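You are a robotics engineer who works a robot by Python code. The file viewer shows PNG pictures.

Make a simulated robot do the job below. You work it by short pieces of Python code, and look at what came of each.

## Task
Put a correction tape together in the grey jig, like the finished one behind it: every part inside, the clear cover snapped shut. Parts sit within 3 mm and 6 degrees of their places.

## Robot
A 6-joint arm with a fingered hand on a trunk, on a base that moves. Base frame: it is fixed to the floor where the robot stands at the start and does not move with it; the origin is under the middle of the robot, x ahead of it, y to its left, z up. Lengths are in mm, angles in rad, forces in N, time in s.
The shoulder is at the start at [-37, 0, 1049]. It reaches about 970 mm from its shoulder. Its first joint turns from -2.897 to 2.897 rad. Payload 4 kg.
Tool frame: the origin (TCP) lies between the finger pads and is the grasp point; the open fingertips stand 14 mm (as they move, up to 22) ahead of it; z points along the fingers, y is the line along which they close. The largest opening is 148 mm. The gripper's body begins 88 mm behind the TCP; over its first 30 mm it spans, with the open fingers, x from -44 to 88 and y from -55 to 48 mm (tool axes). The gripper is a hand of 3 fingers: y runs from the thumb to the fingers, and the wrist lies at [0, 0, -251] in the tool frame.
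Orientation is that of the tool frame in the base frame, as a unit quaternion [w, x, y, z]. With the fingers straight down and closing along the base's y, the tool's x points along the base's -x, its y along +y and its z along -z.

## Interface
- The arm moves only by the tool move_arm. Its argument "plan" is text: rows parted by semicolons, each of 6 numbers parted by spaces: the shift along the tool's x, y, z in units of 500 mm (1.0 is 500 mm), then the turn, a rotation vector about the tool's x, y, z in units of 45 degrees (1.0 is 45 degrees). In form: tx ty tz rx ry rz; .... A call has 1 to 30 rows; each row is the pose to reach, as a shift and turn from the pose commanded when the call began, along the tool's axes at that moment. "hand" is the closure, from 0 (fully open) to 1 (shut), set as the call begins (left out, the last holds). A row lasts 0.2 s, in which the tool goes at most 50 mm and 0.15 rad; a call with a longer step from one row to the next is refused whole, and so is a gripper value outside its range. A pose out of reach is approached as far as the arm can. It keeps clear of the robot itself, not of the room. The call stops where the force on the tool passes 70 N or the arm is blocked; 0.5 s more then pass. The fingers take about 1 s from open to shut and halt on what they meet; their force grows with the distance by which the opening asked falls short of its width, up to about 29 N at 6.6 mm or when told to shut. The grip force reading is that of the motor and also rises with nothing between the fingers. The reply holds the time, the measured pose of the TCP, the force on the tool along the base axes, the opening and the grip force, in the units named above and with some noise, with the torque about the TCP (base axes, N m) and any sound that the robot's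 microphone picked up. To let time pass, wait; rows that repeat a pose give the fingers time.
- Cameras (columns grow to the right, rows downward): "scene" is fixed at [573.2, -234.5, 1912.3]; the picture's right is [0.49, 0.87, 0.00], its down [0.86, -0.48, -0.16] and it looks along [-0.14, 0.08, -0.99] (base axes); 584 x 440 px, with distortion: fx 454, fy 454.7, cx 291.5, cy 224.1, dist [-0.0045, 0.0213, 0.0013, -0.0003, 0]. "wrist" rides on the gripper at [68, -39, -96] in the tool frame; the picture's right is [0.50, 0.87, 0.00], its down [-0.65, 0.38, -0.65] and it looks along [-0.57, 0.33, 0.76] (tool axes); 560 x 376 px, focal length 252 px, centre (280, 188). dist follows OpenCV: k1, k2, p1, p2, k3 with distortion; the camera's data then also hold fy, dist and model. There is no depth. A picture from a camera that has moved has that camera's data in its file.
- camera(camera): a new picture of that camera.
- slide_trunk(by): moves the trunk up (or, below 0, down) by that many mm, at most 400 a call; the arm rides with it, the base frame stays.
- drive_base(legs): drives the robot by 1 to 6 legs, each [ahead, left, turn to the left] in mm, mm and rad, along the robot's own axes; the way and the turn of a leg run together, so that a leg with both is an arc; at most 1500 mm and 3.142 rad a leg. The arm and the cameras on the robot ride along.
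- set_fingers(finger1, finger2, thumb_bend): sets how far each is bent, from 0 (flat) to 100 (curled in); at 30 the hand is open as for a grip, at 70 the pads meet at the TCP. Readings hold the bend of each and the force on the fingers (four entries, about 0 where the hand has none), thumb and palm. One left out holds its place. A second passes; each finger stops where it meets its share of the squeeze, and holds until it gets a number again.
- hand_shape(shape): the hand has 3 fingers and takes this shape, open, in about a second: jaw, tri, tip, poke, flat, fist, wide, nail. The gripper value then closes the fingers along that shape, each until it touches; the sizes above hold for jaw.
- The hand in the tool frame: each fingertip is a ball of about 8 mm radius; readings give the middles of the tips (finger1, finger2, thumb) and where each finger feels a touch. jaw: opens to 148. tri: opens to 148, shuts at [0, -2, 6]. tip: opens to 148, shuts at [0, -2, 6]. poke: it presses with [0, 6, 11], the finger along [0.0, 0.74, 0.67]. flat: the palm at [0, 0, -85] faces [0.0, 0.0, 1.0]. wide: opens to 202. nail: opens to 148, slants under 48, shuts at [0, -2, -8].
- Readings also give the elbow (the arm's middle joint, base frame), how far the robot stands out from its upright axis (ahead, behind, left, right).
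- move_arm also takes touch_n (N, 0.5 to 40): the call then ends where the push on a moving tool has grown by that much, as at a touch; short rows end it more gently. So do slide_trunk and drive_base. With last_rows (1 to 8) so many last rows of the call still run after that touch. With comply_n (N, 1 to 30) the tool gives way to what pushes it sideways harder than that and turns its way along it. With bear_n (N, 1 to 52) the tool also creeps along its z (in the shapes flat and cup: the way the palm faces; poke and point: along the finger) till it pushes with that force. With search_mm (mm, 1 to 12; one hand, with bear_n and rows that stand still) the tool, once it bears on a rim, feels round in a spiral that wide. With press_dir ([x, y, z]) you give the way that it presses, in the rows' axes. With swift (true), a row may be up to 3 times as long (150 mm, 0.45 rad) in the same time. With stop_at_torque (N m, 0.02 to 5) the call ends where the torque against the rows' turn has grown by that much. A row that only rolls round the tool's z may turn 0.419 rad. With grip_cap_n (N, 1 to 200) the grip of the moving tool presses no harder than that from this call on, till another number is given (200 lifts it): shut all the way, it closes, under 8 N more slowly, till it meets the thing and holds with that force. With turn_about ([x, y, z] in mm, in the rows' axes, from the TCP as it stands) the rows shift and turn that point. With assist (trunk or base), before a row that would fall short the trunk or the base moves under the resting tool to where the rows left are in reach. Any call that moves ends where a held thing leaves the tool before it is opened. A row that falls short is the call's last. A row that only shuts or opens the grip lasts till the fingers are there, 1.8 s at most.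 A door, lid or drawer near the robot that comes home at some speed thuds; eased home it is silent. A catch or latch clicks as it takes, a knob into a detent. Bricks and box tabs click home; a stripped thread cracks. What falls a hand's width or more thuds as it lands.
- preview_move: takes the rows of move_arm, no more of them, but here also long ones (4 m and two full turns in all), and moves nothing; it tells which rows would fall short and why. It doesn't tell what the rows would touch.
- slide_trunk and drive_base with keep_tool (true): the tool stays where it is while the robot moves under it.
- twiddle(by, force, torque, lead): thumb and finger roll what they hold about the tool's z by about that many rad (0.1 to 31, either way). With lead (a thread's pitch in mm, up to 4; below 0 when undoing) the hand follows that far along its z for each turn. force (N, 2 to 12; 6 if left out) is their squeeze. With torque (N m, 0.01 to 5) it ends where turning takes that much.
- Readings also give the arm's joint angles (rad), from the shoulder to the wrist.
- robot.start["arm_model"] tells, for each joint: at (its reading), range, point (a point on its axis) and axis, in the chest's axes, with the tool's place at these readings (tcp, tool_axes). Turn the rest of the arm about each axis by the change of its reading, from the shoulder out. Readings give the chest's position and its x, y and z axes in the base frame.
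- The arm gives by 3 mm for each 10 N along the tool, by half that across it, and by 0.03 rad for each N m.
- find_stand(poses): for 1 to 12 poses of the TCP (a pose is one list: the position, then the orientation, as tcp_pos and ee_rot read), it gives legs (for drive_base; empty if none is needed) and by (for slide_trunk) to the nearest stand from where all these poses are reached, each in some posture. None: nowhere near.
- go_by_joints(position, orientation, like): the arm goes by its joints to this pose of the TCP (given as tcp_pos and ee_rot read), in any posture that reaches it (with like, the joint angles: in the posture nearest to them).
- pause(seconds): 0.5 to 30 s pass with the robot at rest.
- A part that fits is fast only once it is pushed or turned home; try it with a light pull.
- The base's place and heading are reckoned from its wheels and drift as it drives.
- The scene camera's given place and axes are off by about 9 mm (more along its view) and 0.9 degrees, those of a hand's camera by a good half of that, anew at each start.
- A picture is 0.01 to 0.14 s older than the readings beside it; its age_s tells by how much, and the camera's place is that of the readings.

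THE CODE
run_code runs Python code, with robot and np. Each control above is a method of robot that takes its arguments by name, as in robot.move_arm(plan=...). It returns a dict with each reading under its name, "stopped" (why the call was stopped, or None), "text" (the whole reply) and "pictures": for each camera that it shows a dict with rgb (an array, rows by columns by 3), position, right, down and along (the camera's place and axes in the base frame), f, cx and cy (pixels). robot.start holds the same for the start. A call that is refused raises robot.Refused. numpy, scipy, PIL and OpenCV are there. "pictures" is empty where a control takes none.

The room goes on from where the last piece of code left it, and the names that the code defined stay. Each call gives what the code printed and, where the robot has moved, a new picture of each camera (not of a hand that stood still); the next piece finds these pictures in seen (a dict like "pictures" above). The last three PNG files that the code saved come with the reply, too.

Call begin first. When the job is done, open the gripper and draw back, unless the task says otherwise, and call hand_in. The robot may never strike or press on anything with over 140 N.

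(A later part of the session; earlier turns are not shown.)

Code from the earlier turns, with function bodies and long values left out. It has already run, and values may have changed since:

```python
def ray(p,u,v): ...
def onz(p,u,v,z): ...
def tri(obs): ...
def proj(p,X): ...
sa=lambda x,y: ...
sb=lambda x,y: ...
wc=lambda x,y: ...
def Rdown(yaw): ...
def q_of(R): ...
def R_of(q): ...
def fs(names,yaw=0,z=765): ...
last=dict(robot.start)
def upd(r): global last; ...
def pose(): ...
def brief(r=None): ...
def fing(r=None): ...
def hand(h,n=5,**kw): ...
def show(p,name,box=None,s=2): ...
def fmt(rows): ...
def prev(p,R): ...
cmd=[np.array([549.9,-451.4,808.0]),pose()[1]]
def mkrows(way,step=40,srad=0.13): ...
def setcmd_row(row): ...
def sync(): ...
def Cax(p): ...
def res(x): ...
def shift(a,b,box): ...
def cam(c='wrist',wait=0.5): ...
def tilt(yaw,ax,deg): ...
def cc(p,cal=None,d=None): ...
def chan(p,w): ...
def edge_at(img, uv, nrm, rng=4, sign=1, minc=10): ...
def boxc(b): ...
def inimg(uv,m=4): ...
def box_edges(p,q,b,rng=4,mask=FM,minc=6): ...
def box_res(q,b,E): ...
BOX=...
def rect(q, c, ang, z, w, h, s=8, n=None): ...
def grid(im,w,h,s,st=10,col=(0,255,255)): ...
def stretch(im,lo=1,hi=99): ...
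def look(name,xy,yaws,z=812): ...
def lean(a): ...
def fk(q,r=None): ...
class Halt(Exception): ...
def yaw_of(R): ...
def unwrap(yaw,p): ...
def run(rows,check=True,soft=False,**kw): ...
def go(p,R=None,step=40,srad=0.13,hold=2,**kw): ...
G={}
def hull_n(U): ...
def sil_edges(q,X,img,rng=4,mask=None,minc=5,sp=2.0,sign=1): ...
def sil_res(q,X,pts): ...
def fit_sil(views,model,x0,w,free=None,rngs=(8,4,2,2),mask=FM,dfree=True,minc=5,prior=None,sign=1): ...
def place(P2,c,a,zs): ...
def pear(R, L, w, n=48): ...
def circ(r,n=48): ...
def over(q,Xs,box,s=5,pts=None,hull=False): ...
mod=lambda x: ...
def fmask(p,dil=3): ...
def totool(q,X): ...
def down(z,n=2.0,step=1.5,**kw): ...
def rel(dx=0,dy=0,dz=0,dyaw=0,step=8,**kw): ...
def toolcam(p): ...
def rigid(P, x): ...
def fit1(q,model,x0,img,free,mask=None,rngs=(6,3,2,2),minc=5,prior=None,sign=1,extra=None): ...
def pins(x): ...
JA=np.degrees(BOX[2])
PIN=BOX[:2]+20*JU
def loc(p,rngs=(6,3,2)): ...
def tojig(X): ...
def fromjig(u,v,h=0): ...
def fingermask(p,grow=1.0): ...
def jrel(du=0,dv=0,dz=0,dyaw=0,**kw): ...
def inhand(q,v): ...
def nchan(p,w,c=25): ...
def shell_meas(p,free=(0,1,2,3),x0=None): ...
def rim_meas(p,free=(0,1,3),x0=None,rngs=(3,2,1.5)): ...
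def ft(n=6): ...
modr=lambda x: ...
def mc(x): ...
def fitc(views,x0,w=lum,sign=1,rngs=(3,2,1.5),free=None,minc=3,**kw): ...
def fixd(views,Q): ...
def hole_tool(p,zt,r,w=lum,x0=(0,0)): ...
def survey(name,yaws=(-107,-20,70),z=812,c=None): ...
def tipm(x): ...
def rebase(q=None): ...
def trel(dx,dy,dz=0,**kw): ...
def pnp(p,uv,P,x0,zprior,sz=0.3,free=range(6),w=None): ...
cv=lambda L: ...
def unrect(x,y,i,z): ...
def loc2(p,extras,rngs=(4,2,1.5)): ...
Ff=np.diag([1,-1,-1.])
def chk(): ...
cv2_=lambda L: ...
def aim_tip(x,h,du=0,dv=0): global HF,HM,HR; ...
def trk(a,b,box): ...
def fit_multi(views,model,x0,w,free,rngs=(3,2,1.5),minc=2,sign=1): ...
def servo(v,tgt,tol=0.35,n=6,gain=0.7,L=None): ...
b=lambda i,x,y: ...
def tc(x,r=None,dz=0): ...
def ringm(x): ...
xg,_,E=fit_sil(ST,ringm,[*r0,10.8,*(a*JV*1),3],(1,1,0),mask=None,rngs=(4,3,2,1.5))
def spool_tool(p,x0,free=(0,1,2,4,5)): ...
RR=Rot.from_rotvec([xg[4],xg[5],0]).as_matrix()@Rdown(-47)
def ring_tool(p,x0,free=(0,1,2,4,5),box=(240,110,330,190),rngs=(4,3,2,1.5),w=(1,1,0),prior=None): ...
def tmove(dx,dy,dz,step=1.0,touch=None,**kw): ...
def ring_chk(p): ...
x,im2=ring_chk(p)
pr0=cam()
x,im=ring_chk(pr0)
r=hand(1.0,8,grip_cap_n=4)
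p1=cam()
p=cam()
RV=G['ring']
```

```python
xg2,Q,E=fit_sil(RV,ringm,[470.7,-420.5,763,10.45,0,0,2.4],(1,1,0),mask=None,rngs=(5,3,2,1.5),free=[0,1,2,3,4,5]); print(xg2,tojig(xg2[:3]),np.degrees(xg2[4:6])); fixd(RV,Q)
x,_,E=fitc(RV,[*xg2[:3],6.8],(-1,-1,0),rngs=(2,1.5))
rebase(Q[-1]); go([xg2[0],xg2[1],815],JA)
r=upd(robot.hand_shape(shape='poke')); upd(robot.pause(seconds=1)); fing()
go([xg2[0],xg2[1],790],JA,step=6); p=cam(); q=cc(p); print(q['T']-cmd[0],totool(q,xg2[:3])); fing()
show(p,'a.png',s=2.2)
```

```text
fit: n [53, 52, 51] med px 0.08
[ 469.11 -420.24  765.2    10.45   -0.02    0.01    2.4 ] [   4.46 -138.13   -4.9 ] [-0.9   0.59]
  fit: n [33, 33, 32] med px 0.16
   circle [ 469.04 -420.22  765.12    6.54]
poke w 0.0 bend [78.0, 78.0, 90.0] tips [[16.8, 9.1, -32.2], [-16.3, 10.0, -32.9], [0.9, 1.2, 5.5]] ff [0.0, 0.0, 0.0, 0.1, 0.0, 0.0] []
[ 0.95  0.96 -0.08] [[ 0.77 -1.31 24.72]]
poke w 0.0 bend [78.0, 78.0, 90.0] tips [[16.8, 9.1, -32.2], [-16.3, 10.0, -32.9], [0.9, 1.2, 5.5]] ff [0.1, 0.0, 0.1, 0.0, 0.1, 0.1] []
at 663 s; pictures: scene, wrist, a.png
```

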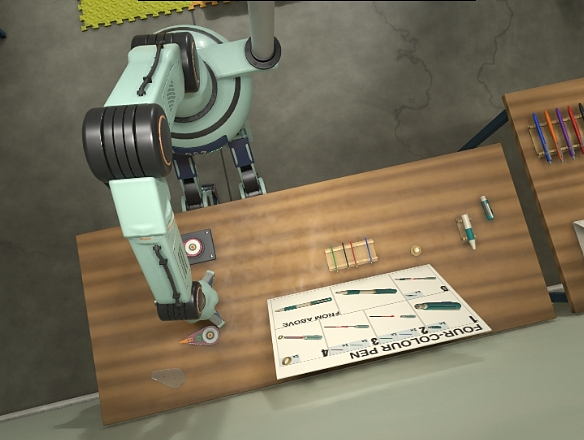

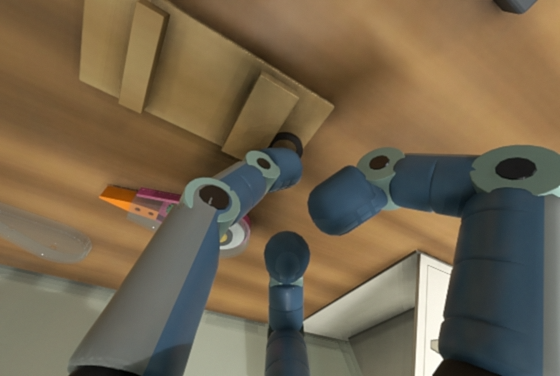

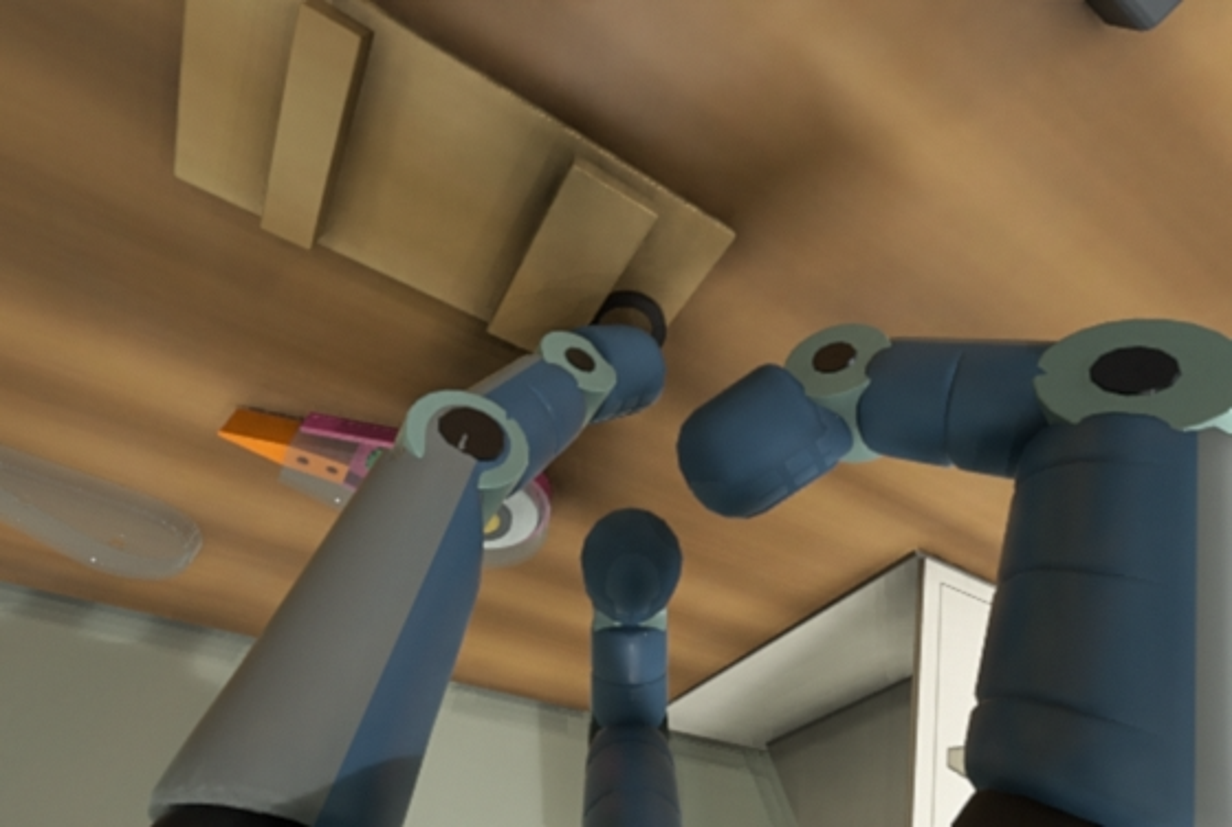

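```python
rel(dz=-6,step=2)
r=down(773,1.8,0.4); p=cam(); q=cc(p); fing(); print(q['T'],last['mean force'])
show(np.clip(p['rgb'][110:220,220:350]*1.5,0,255).astype(np.uint8),'a.png',s=8)
```

```text
down: [470.6, -418.9, 779.2] [0.4, -0.5, 1.1] stopped in row 16: the force on the tool changed by as much as was asked; the commanded pose now lies on the row's line, as far along as the tool got
poke w 0.0 bend [78.0, 78.0, 90.0] tips [[16.8, 9.1, -32.2], [-16.3, 10.0, -32.9], [0.9, 1.2, 5.5]] ff [0.1, 0.1, 0.1, 0.1, 1.4, 0.0] [('touch', [None, None, [2.2, 2.0, 15.0]])]
[ 470.21 -418.85  779.02] [0.33, 0.37, 1.41]
at 669 s; pictures: scene, wrist, a.png
```

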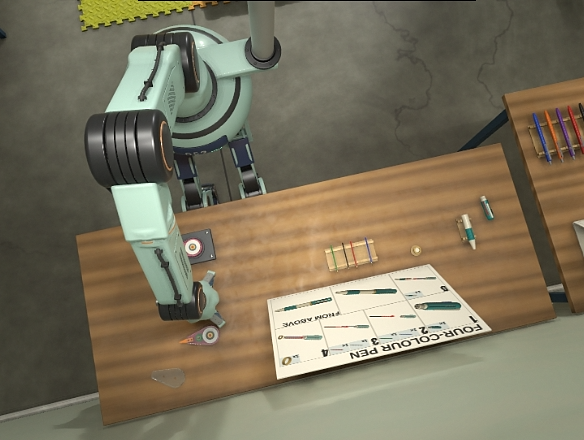

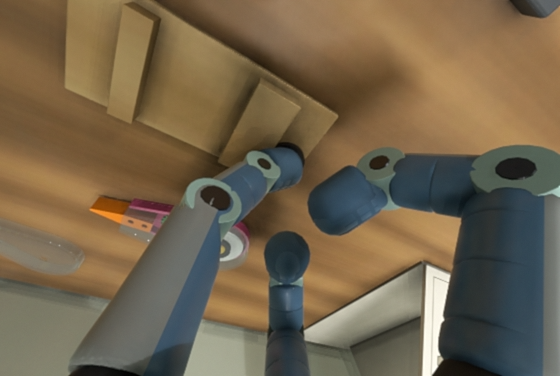

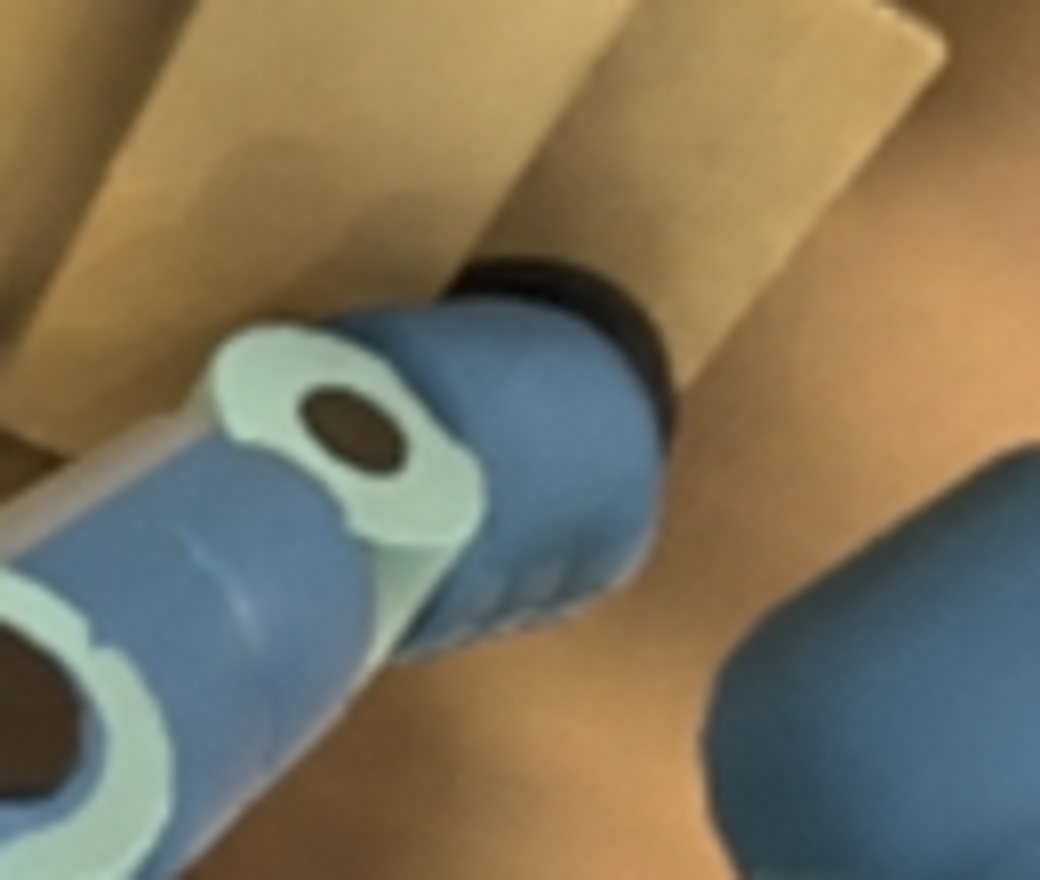

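```python
rel(dz=0.8,step=1)
r=tmove(0,11,0,0.8,touch=3); p=cam(); q=cc(p); fing(); print(tojig(q['T']),last['mean force']); pa=p
r=tmove(0,5,1.8,0.5,touch=2.5); p=cam(); q=cc(p); fing(); print(tojig(q['T']),last['mean force'])
show(np.hstack([np.clip(a['rgb'][100:210,220:350]*1.5,0,255).astype(np.uint8) for a in(pa,p)]),'a.png',s=6)
```

```text
stop: stopped in row 9: the force on the tool changed by as much a
poke w 0.0 bend [78.0, 78.0, 89.0] tips [[16.8, 9.1, -32.2], [-16.3, 10.0, -32.9], [-0.3, -0.5, 5.9]] ff [0.0, 0.1, 0.1, 0.0, 0.5, 0.0] [('touch', [None, None, [2.9, 2.2, 15.4]])]
[  10.43 -138.12    8.34] [-0.13, 0.29, 0.37]
stop: stopped in row 4: the force on the tool changed by as much a
poke w 0.0 bend [78.0, 78.0, 91.0] tips [[16.8, 9.1, -32.2], [-16.3, 10.0, -32.9], [0.8, 1.1, 6.5]] ff [0.1, 0.1, 0.0, 0.1, 1.5, 0.0] [('touch', [None, None, [2.0, 2.4, 15.2]])]
[  11.43 -138.07    9.52] [0.06, -0.11, 1.46]
at 674 s; pictures: scene, wrist, a.png
```

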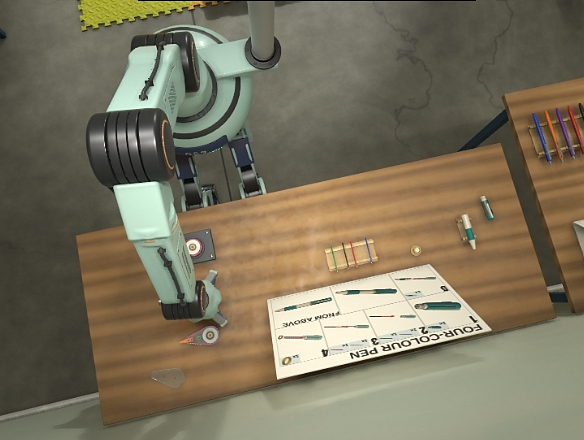

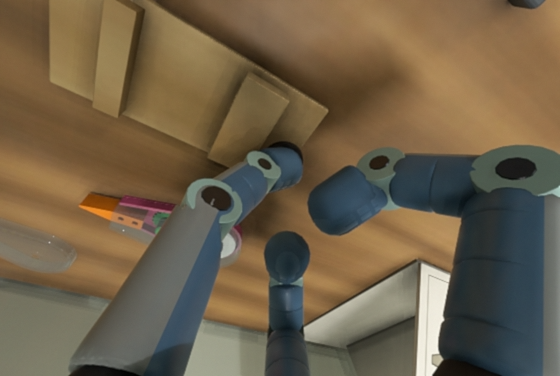

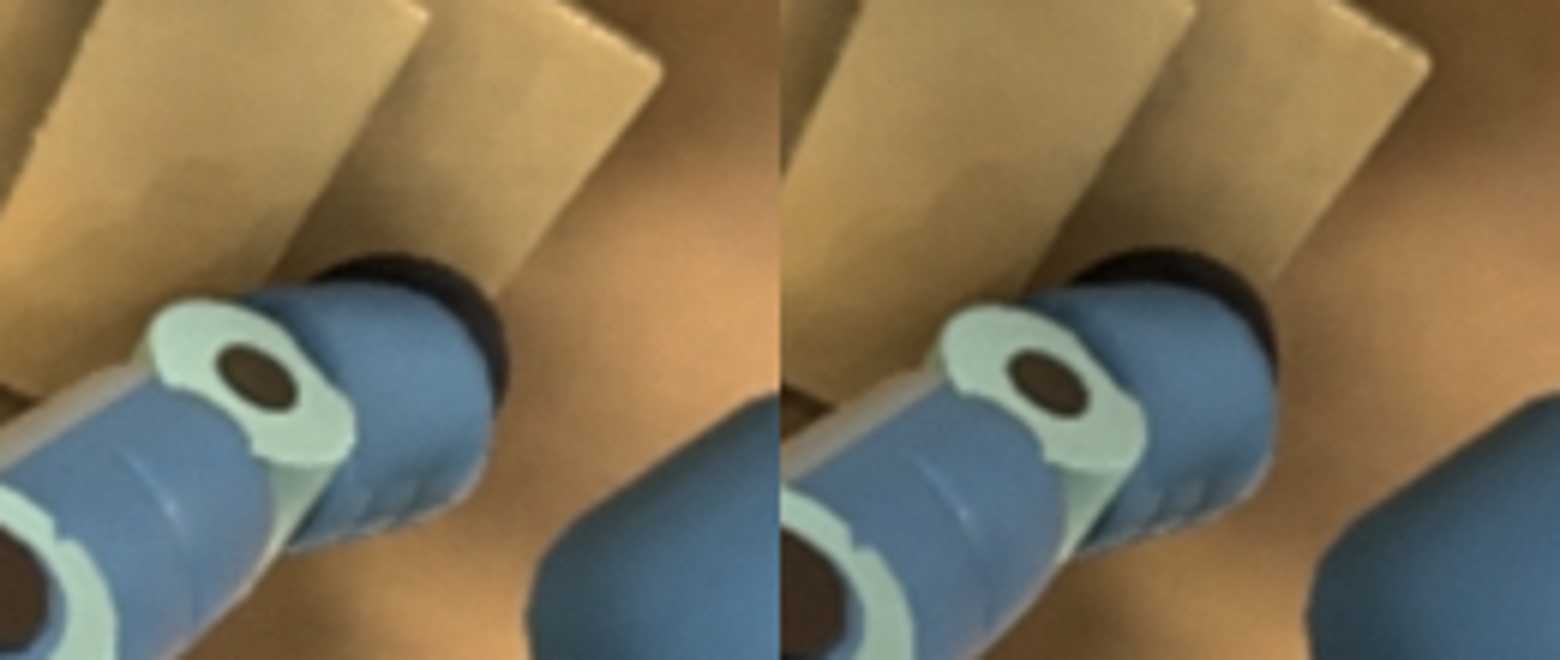

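```python
rel(dz=0.6,step=1); L=[]
for dy,dz in((5,0),(4,1.5),(4,1.5)):
    r=tmove(0,dy,dz,0.7,touch=4); p=cam(); q=cc(p); print(tojig(q['T']),q['T'][2],last['mean force'],last.get('touch')); L.append(p)
show(np.hstack([np.clip(a['rgb'][100:210,230:340]*1.5,0,255).astype(np.uint8) for a in L]),'a.png',s=4.7)
```

```text
[  15.13 -138.48    9.94] 780.0360565460151 [0.04, 0.24, 0.14] None
[  19.12 -139.31    8.82] 778.9234600702649 [0.0, 0.18, 0.27] None
[  24.06 -140.01    6.17] 776.2711435563168 [-0.08, 0.17, -0.11] None
at 682 s; pictures: scene, wrist, a.png
```

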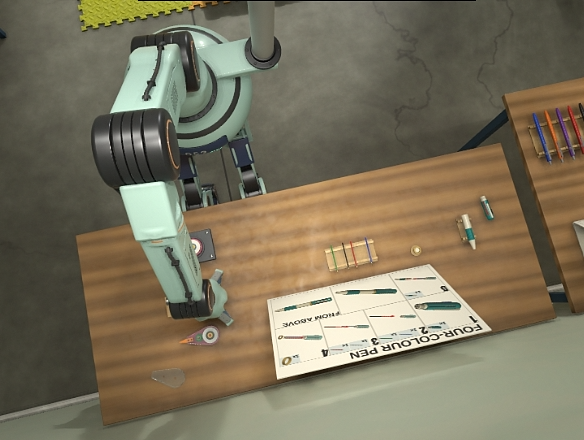

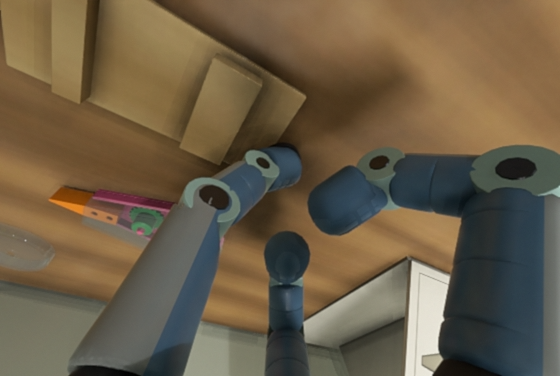

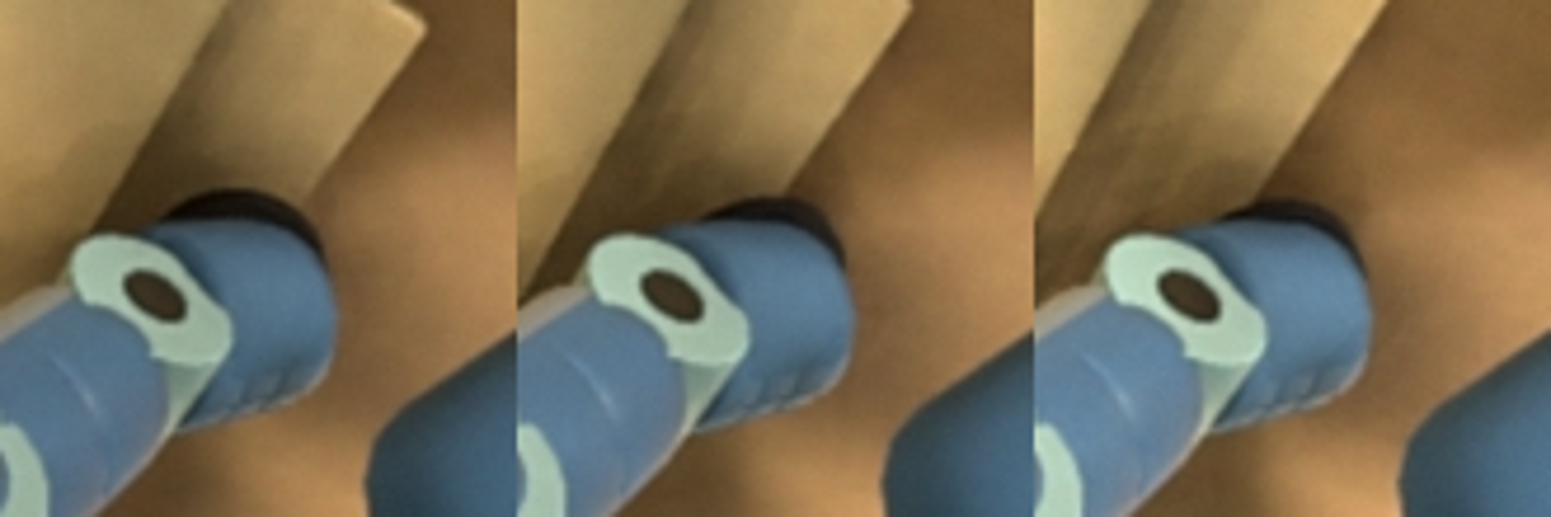

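```python
tmove(0,3,0.5,0.7,touch=4)
r=down(772,1.8,0.4); fing(); rel(dz=0.9,step=1); L=[]
for dy in(12,14,14):
    r=tmove(0,dy,0,1.0,touch=5); p=cam(); q=cc(p); print(tojig(q['T']),q['T'][2],last['mean force'],last.get('touch')); L.append(p)
tmove(0,-2,-2,1); rel(dz=25,step=5); hand(0,2); upd(robot.hand_shape(shape='jaw')); hand(0,4); p=cam(); L.append(p)
show(np.hstack([np.clip(a['rgb'][100:210,230:340]*1.5,0,255).astype(np.uint8) for a in L]),'a.png',s=3.6)
```

```text
down: [475.9, -397.5, 775.3] [0.0, -0.1, 1.2] stopped in row 6: the force on the tool changed by as much as was asked; the commanded pose now lies on the row's line, as far along as the tool got
poke w 0.0 bend [78.0, 78.0, 90.0] tips [[16.8, 9.1, -32.2], [-16.3, 10.0, -32.9], [0.0, -0.3, 6.4]] ff [0.0, 0.0, 0.0, 0.0, 1.0, 0.0] [('touch', [None, None, [2.7, 1.0, 15.5]])]
[  39.2  -139.37    6.41] 776.5126379324057 [-0.2, -0.35, 0.09] None
[  52.2  -137.81    6.57] 776.6681549162261 [0.0, 0.27, 0.13] None
[  66.01 -138.74    6.2 ] 776.3028318833152 [0.16, 0.25, 0.72] None
at 701 s; pictures: scene, wrist, a.png
```

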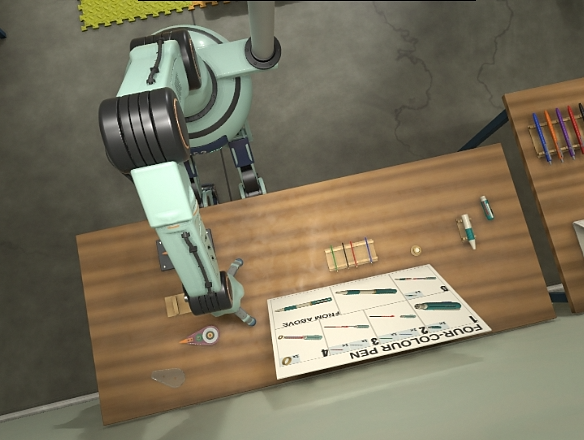

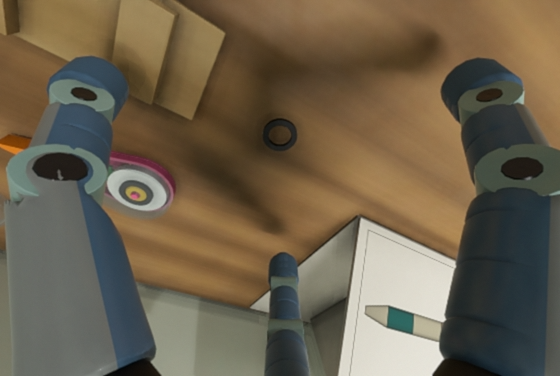

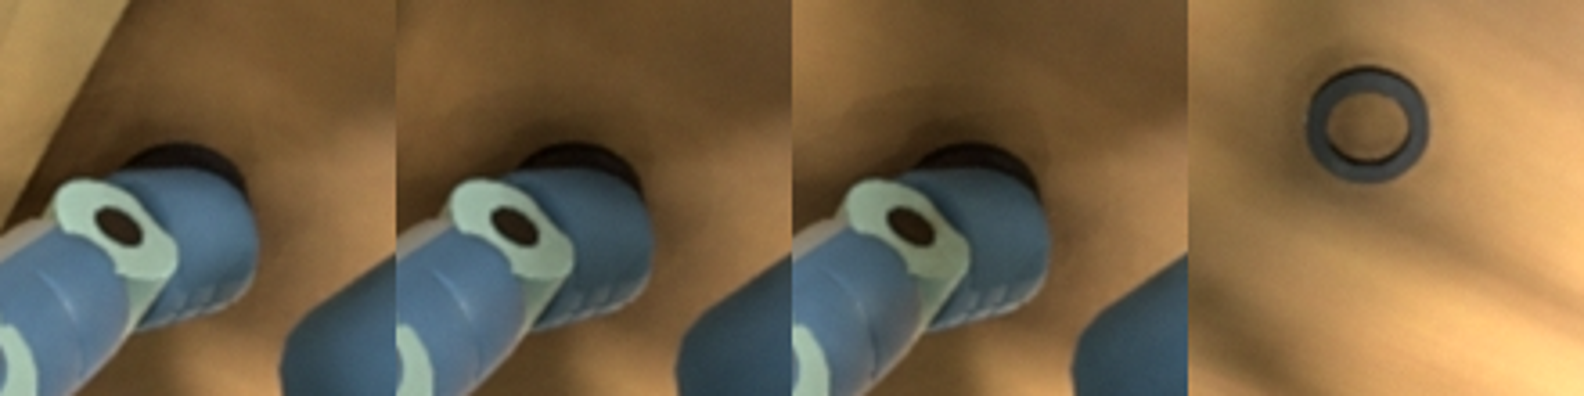

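```python
q=cc(p); c=onz(q,280,134,761)
xg3,E=fit1(q,ringm,[*c,10.45,0,0,2.4],chan(p,(1,1,0)),[0,1],rngs=(4,2,1.5)); print(xg3,tojig(xg3[:3]))
rebase(q); go([xg3[0],xg3[1],800],13)
upd(robot.hand_shape(shape='nail')); hand(0.8,6); fing()
go([xg3[0],xg3[1],768],13,step=6); p=cam(); q=cc(p); a=totool(q,xg3[:3])[0]
x,im=ring_tool(p,np.array([a[0],-a[1],-a[2],10.45,0,0,2.4]),(0,1),box=(240,130,330,210)); print(a)
trel(x[0],-x[1],-4,step=1.5)
r=down(755,2.0,0.5); fing(); pr0=cam(); print(cc(pr0)['T'],last['mean force'])
x,im2=ring_tool(pr0,np.array([0,0,1.2,10.45,0,0,2.4]),(0,1),box=(240,130,330,210))
show(np.hstack([im,im2]),'a.png',s=1)
```

```text
fit1: n [71] med px 0.08 sd [0.049, 0.047]
[ 487.78 -364.66  761.     10.45    0.      0.      2.4 ] [  63.08 -139.88   -9.1 ]
nail w 29.6 bend [67.0, 67.0, 55.0] tips [[19.9, 11.9, -8.1], [-19.4, 10.0, -8.5], [-0.6, -22.8, -7.6]] ff [0.1, 0.0, 0.1, 0.0, 0.0, 0.0] []
  fit1: n [84] med px 0.08 sd [0.041, 0.044]
  ring in tool (flipped) [ 1.59  1.16 -8.06] tilt [0. 0.]
[ 1.46 -0.34  8.06]
down: [486.8, -364.0, 759.9] [0.3, 0.4, 0.4] stopped in row 12: the force on the tool changed by as much as was asked; the commanded pose now lies on the row's line, as far along as the tool got
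nail w 29.6 bend [67.0, 67.0, 55.0] tips [[19.9, 11.9, -8.1], [-19.4, 10.0, -8.5], [-0.6, -22.8, -7.6]] ff [0.2, 0.0, 0.0, 0.0, 0.3, 0.0] [('touch', [None, None, [-0.9, -23.2, 0.0]])]
[ 486.75 -364.19  759.46] [-0.06, -0.42, 0.94]
  fit1: n [66] med px 0.09 sd [0.045, 0.046]
  ring in tool (flipped) [-0.14 -0.42  1.2 ] tilt [0. 0.]
at 715 s; pictures: scene, wrist, a.png
```

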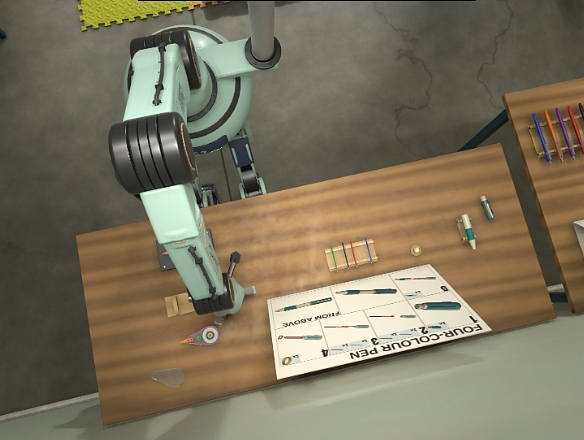

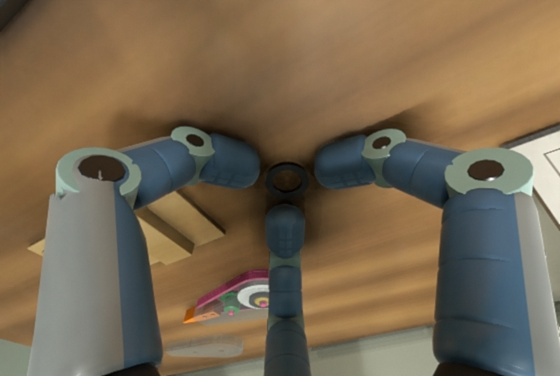

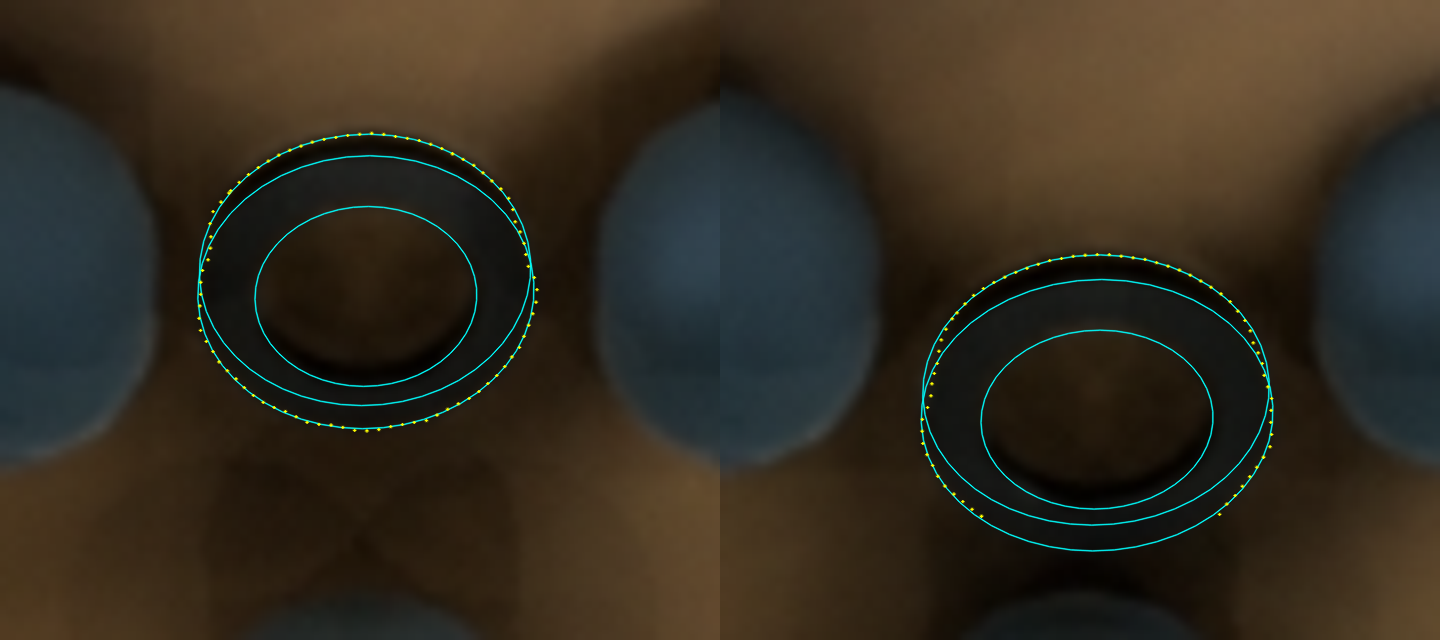

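```python
rel(dz=0.8,step=1); pr0=cam(); print(cc(pr0)['T'],last['mean force']); fing()
r=hand(1.0,9,grip_cap_n=4); fing(); print(r['mean force'],r['tcp_pos']); p1=cam()
try: rel(dz=8,step=2)
except Halt as e: print(str(e)[-200:])
fing(); p=cam()
show(np.hstack([np.clip(a['rgb'][135:215,245:330]*2.5,0,255).astype(np.uint8) for a in(pr0,p1,p)]),'a.png',s=6)
```

```text
[ 487.14 -364.53  759.79] [-0.33, -0.28, 0.21]
nail w 29.6 bend [67.0, 67.0, 55.0] tips [[19.9, 11.9, -8.1], [-19.4, 10.0, -8.5], [-0.6, -22.8, -7.6]] ff [0.0, 0.0, 0.1, 0.1, 0.0, 0.0] []
nail w 15.0 bend [72.0, 71.0, 59.0] tips [[13.3, 6.6, -7.7], [-13.2, 8.2, -8.6], [0.1, -16.4, -8.0]] ff [2.9, 2.8, 0.1, 0.1, 1.6, 0.1] [('touch', [[7.8, 5.4, -1.1], [-9.4, 5.1, -1.6], [-0.2, -11.3, -1.1]])]
[-0.12, 0.08, 0.46] [487.0, -364.9, 759.8]
nail w 15.0 bend [72.0, 72.0, 59.0] tips [[13.3, 6.6, -7.7], [-13.1, 6.3, -8.9], [0.1, -16.4, -8.0]] ff [1.9, 2.0, 0.1, 0.0, 2.1, 0.1] [('touch', [[9.1, 3.6, -0.9], [-9.5, 3.2, -0.9], [1.6, -11.1, -1.3]])]
at 721 s; pictures: scene, wrist, a.png
```

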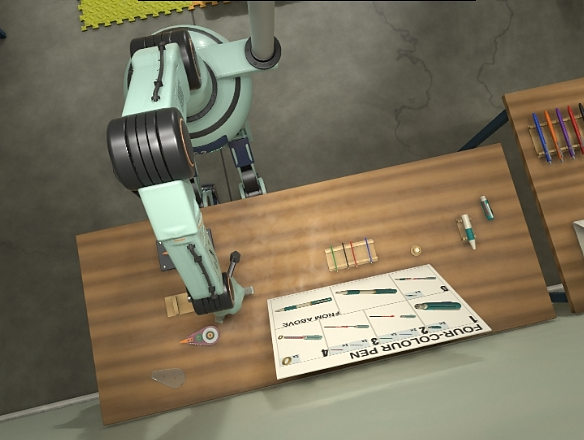

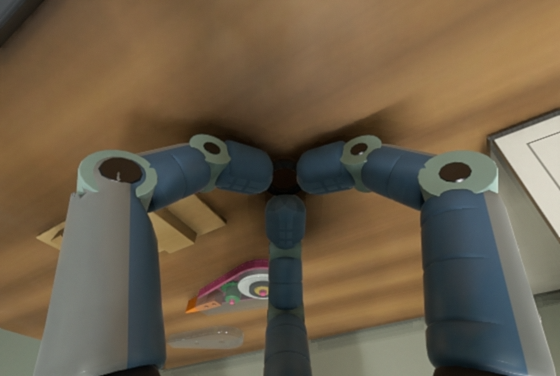

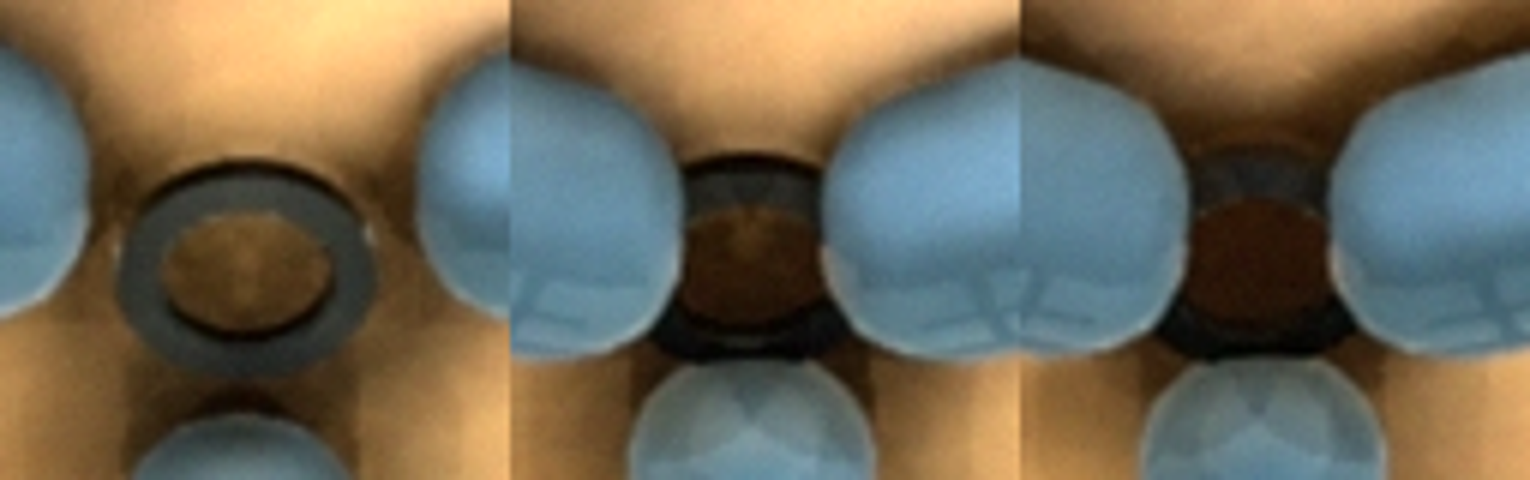

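```python
rel(dz=28,step=5); g=fromjig(0.2,0.4)
go([g[0],g[1],796],13,step=10); go([g[0],g[1],788.5],13,step=3); fing()
p=cam(); q=loc(p); print(q['T']-cmd[0])
def ring_hand(p,z=0.9):
    qq=toolcam(p); m=fingermask(p,.9)
    mo=np.ones((376,560),np.uint8); mo[140:175,277:297]=0
    mi=np.ones((376,560),np.uint8); mi[160:176,276:298]=0
    mi2=np.ones((376,560),np.uint8); mi2[180:196,274:300]=0
    x,E=fit1(qq,lambda x:[ringm(x),tc(x,6.65,1.2),tc(x,6.65,-1.2)],[0.2,0.6,z,10.45,0,0,2.4],[chan(p,(1,1,0)),chan(p,(-1,-1,0)),chan(p,(-1,-1,0))],[0,1],[mo,mi,mi2],rngs=(3,2,1.5),minc=2)
    print('  ring',x[:3]); pp=dict(qq,rgb=np.clip(p['rgb']*2.,0,255).astype(np.uint8))
    return x,over(pp,[tc(x,None,1.2),tc(x,None,-1.2),tc(x,6.65,1.2),tc(x,6.65,-1.2)],(245,135,330,215),10,E)
x,im=ring_hand(p); RB=Ff@x[:3]+[0,0,1.2]; print(inhand(q,RB)); show(im,'a.png',s=1)
```

```text
nail w 15.8 bend [72.0, 72.0, 59.0] tips [[13.3, 6.6, -7.7], [-14.4, 6.3, -9.1], [0.1, -16.4, -8.0]] ff [2.2, 1.6, 0.1, 0.0, 2.7, 0.0] [('touch', [[8.3, 2.6, -1.3], [-8.8, 3.9, -1.2], [0.3, -10.8, -0.8]])]
  loc d [ 0.32  0.2  -0.59] [-0.02  0.01  0.04] n [8, 67, 37, 29] med 0.06 sd [0.1  0.13 0.15]
[ 0.39 -1.27 -1.19]
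  fit1: n [9, 2, 16] med px 0.25 sd [0.109, 0.126]
  ring [-0.04  1.05  0.9 ]
[-1.46  0.54 16.9 ]
at 728 s; pictures: scene, wrist, a.png
```

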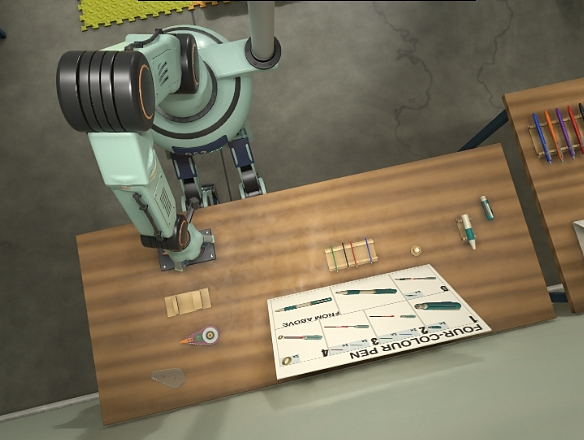

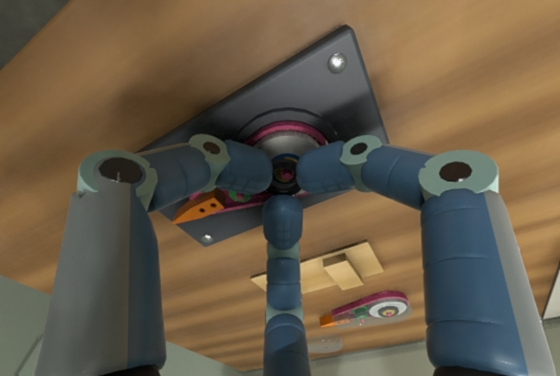

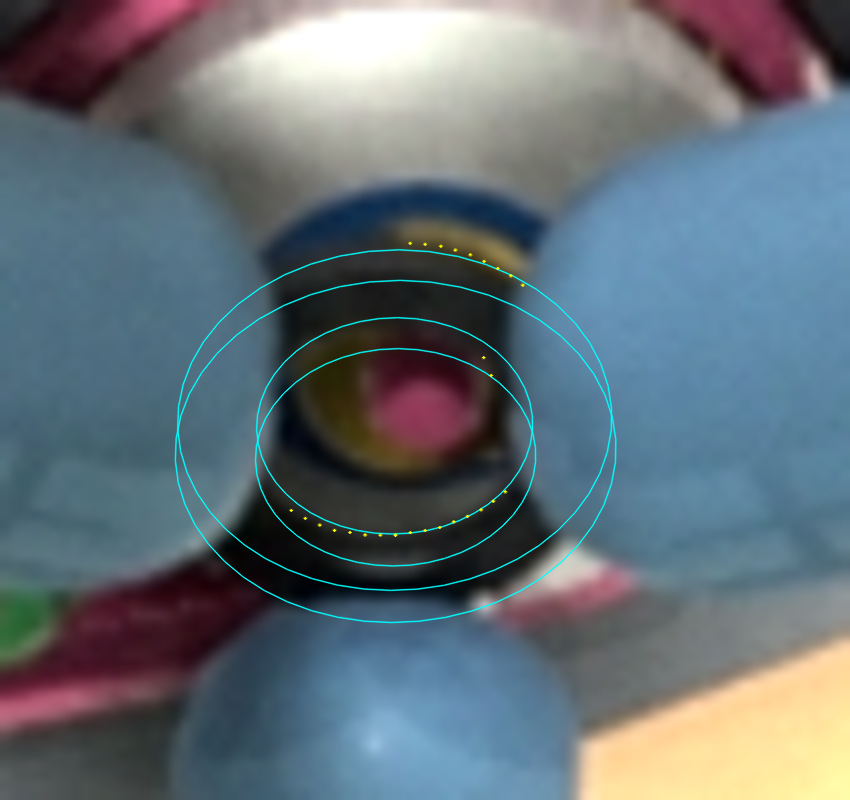

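```python
RB=np.array([0.15,-1.15,0.3]); HUB=(0.2,0.45)
e=np.array(HUB)-inhand(q,RB)[:2]; jrel(*e,-2.2,step=1.5)
p,q,a=servo(RB,HUB,tol=0.4); pa=p
r=down(cmd[0][2]-5,2.0,0.35); p=cam(); q=loc(p); print(inhand(q,RB),last['mean force']); fing()
show(np.hstack([np.clip(a['rgb'][135:215,245:330]*2.,0,255).astype(np.uint8) for a in(pa,p)]),'a.png',s=9)
```

```text
loc d [ 0.48  0.11 -0.48] [-0.02  0.01  0.02] n [6, 66, 36, 30] med 0.07 sd [0.09 0.11 0.14]
   at [ 0.23  0.43 15.32] F [0.28, 0.2, 0.15]
down: [336.9, -382.8, 782.2] [0.2, -0.4, 0.3] stopped in row 11: the force on the tool changed by as much as was asked; the commanded pose now lies on the row's line, as far along as the tool got
  loc d [-0.08 -0.61 -0.65] [-0.    0.01 -0.02] n [6, 66, 36, 34] med 0.06 sd [0.09 0.09 0.13]
[ 0.25  0.42 12.16] [-0.07, 0.19, 1.08]
nail w 14.7 bend [72.0, 71.0, 59.0] tips [[12.1, 6.7, -8.7], [-13.0, 7.9, -8.5], [0.1, -16.4, -8.0]] ff [2.4, 3.0, 0.0, 0.1, 2.3, 0.1] [('touch', [[7.8, 5.0, -1.4], [-8.7, 4.7, -0.7], [-1.8, -11.1, -1.4]])]
at 733 s; pictures: scene, wrist, a.png
```

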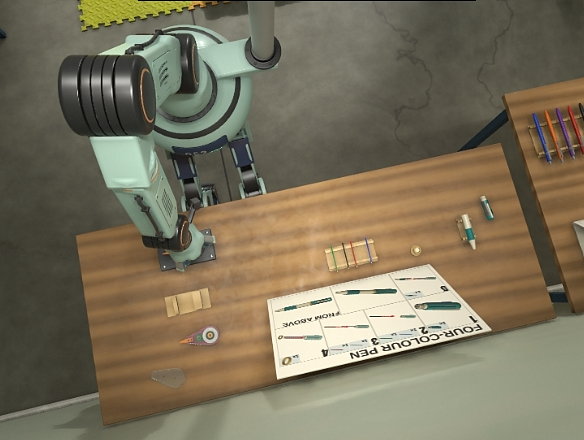

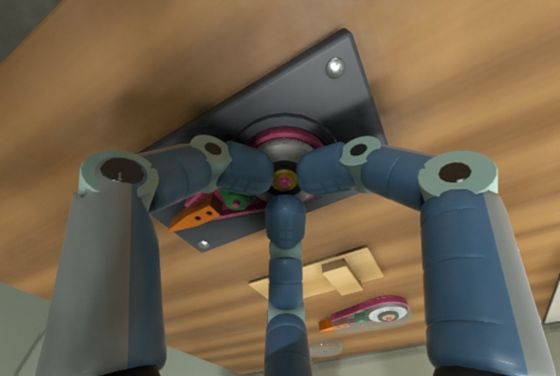

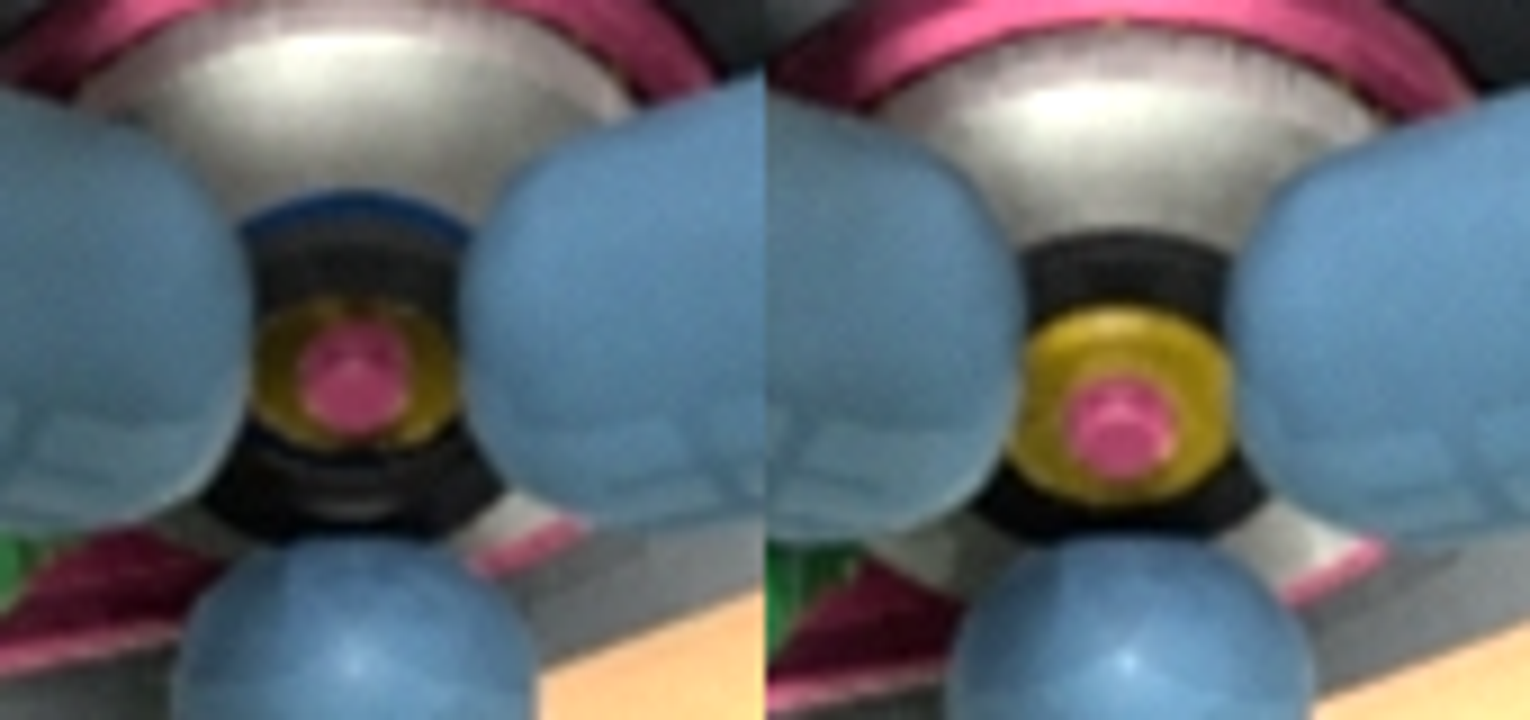

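```python
r=down(cmd[0][2]-3,3.0,0.35); p=cam(); q=loc(p); print(inhand(q,RB),last['mean force']); fing()
rel(dz=0.6,step=1); hand(0.82,7); fing(); rel(dz=5,step=1.5); rel(dz=26,step=6)
Q=survey('s5',(13,110,-77,-160),z=812,c=fromjig(-15,0)); S5=G['s5']
x,_,E=fit_sil(S5,ringm,[*fromjig(0.3,0.3)[:2],782.4,10.45,0,0,2.4],(1,1,1),mask=None,rngs=(3,2,1.5),free=range(6)); print('ring',tojig(x[:3]),x,np.degrees(x[4:6]))
x,_,E=fit_sil(S5,tc,[*x[:2],781.1,18.95,0,0],(0,-1,0),mask=None,rngs=(2,1.5)); print('spool',tojig(x[:3]),x,np.degrees(x[4:]))
x,_,E=fitc(S5,[*x[:2],783.3,6.4],(1,0,-1),sign=-1,rngs=(2,1.5)); print('hub',tojig(x[:3]))
xr,_,E=fit_sil(S5,modr,[*PIN,BOX[2],22.69,58.13,7.99,778.35],(-1,1,0),rngs=(2,1.5)); print('shell',tojig(np.r_[xr[:2],xr[6]]),np.degrees(xr[2]-BOX[2]),xr)
T=[grid(rect(q,fromjig(-20,0)[:2],BOX[2],783,90,54,8.5),90,54,8.5,5) for q in Q]
show(np.vstack([np.hstack(T[:2]),np.hstack(T[2:])]),'a.png',s=1)
```

```text
down: [335.3, -384.2, 783.0] [1.0, -0.7, 0.5] stopped in row 4: the force on the tool changed by as much as was asked; the commanded pose now lies on the row's line, as far along as the tool got
  loc d [ 0.54  0.76 -0.25] [ 0.03 -0.01 -0.01] n [7, 64, 35, 34] med 0.06 sd [0.09 0.12 0.15]
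[ 0.47  1.28 11.94] [0.31, 0.01, 0.98]
nail w 14.9 bend [72.0, 72.0, 59.0] tips [[12.1, 6.7, -8.7], [-12.4, 6.8, -8.0], [0.1, -16.4, -8.0]] ff [2.3, 2.3, 0.0, 0.0, 2.3, 0.0] [('touch', [[7.8, 4.2, -1.5], [-8.7, 5.2, -1.1], [0.2, -11.5, -0.9]])]
nail w 25.4 bend [68.0, 69.0, 56.0] tips [[18.1, 10.1, -7.9], [-17.9, 10.1, -8.5], [0.3, -21.1, -7.7]] ff [0.0, 0.1, 0.0, 0.0, 0.1, 0.0] []
  loc d [ 0.17  1.17 -0.13] [-0.02  0.12  0.01] n [35, 76, 44, 64] med 0.05 sd [0.16 0.16 0.13]
  loc d [0.11 0.69 0.57] [ 0.02 -0.    0.08] n [20, 63, 33, 72] med 0.03 sd [0.11 0.13 0.08]
  loc d [-0.06 -0.18  0.18] [-0.01  0.02 -0.06] n [65, 30, 66, 32] med 0.05 sd [0.13 0.11 0.1 ]
  loc d [-0.46 -0.17  0.15] [ 0.   -0.    0.07] n [36, 26, 46, 65] med 0.04 sd [0.13 0.14 0.08]
  fit: n [60, 52, 62, 54] med px 0.07
ring [ 0.15  0.56 12.66] [ 335.12 -384.15  782.76   10.37   -0.     -0.      2.4 ] [-0.23 -0.09]
  fit: n [102, 89, 107, 93] med px 0.11
spool [-0.19  0.53 10.99] [ 335.05 -384.48  781.09   18.85    0.      0.  ] [0.28 0.16]
  fit: n [37, 32, 38, 33] med px 0.09
   circle [ 335.03 -384.28  783.78    6.64]
hub [ 0.    0.62 13.68]
  fit: n [164, 158, 159, 163] med px 0.12
shell [-0.32  0.36  8.35] 0.25112762259092053 [ 335.17 -384.66    1.28   22.92   58.19    8.17  778.45]
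at 758 s; pictures: scene, wrist, a.png
```

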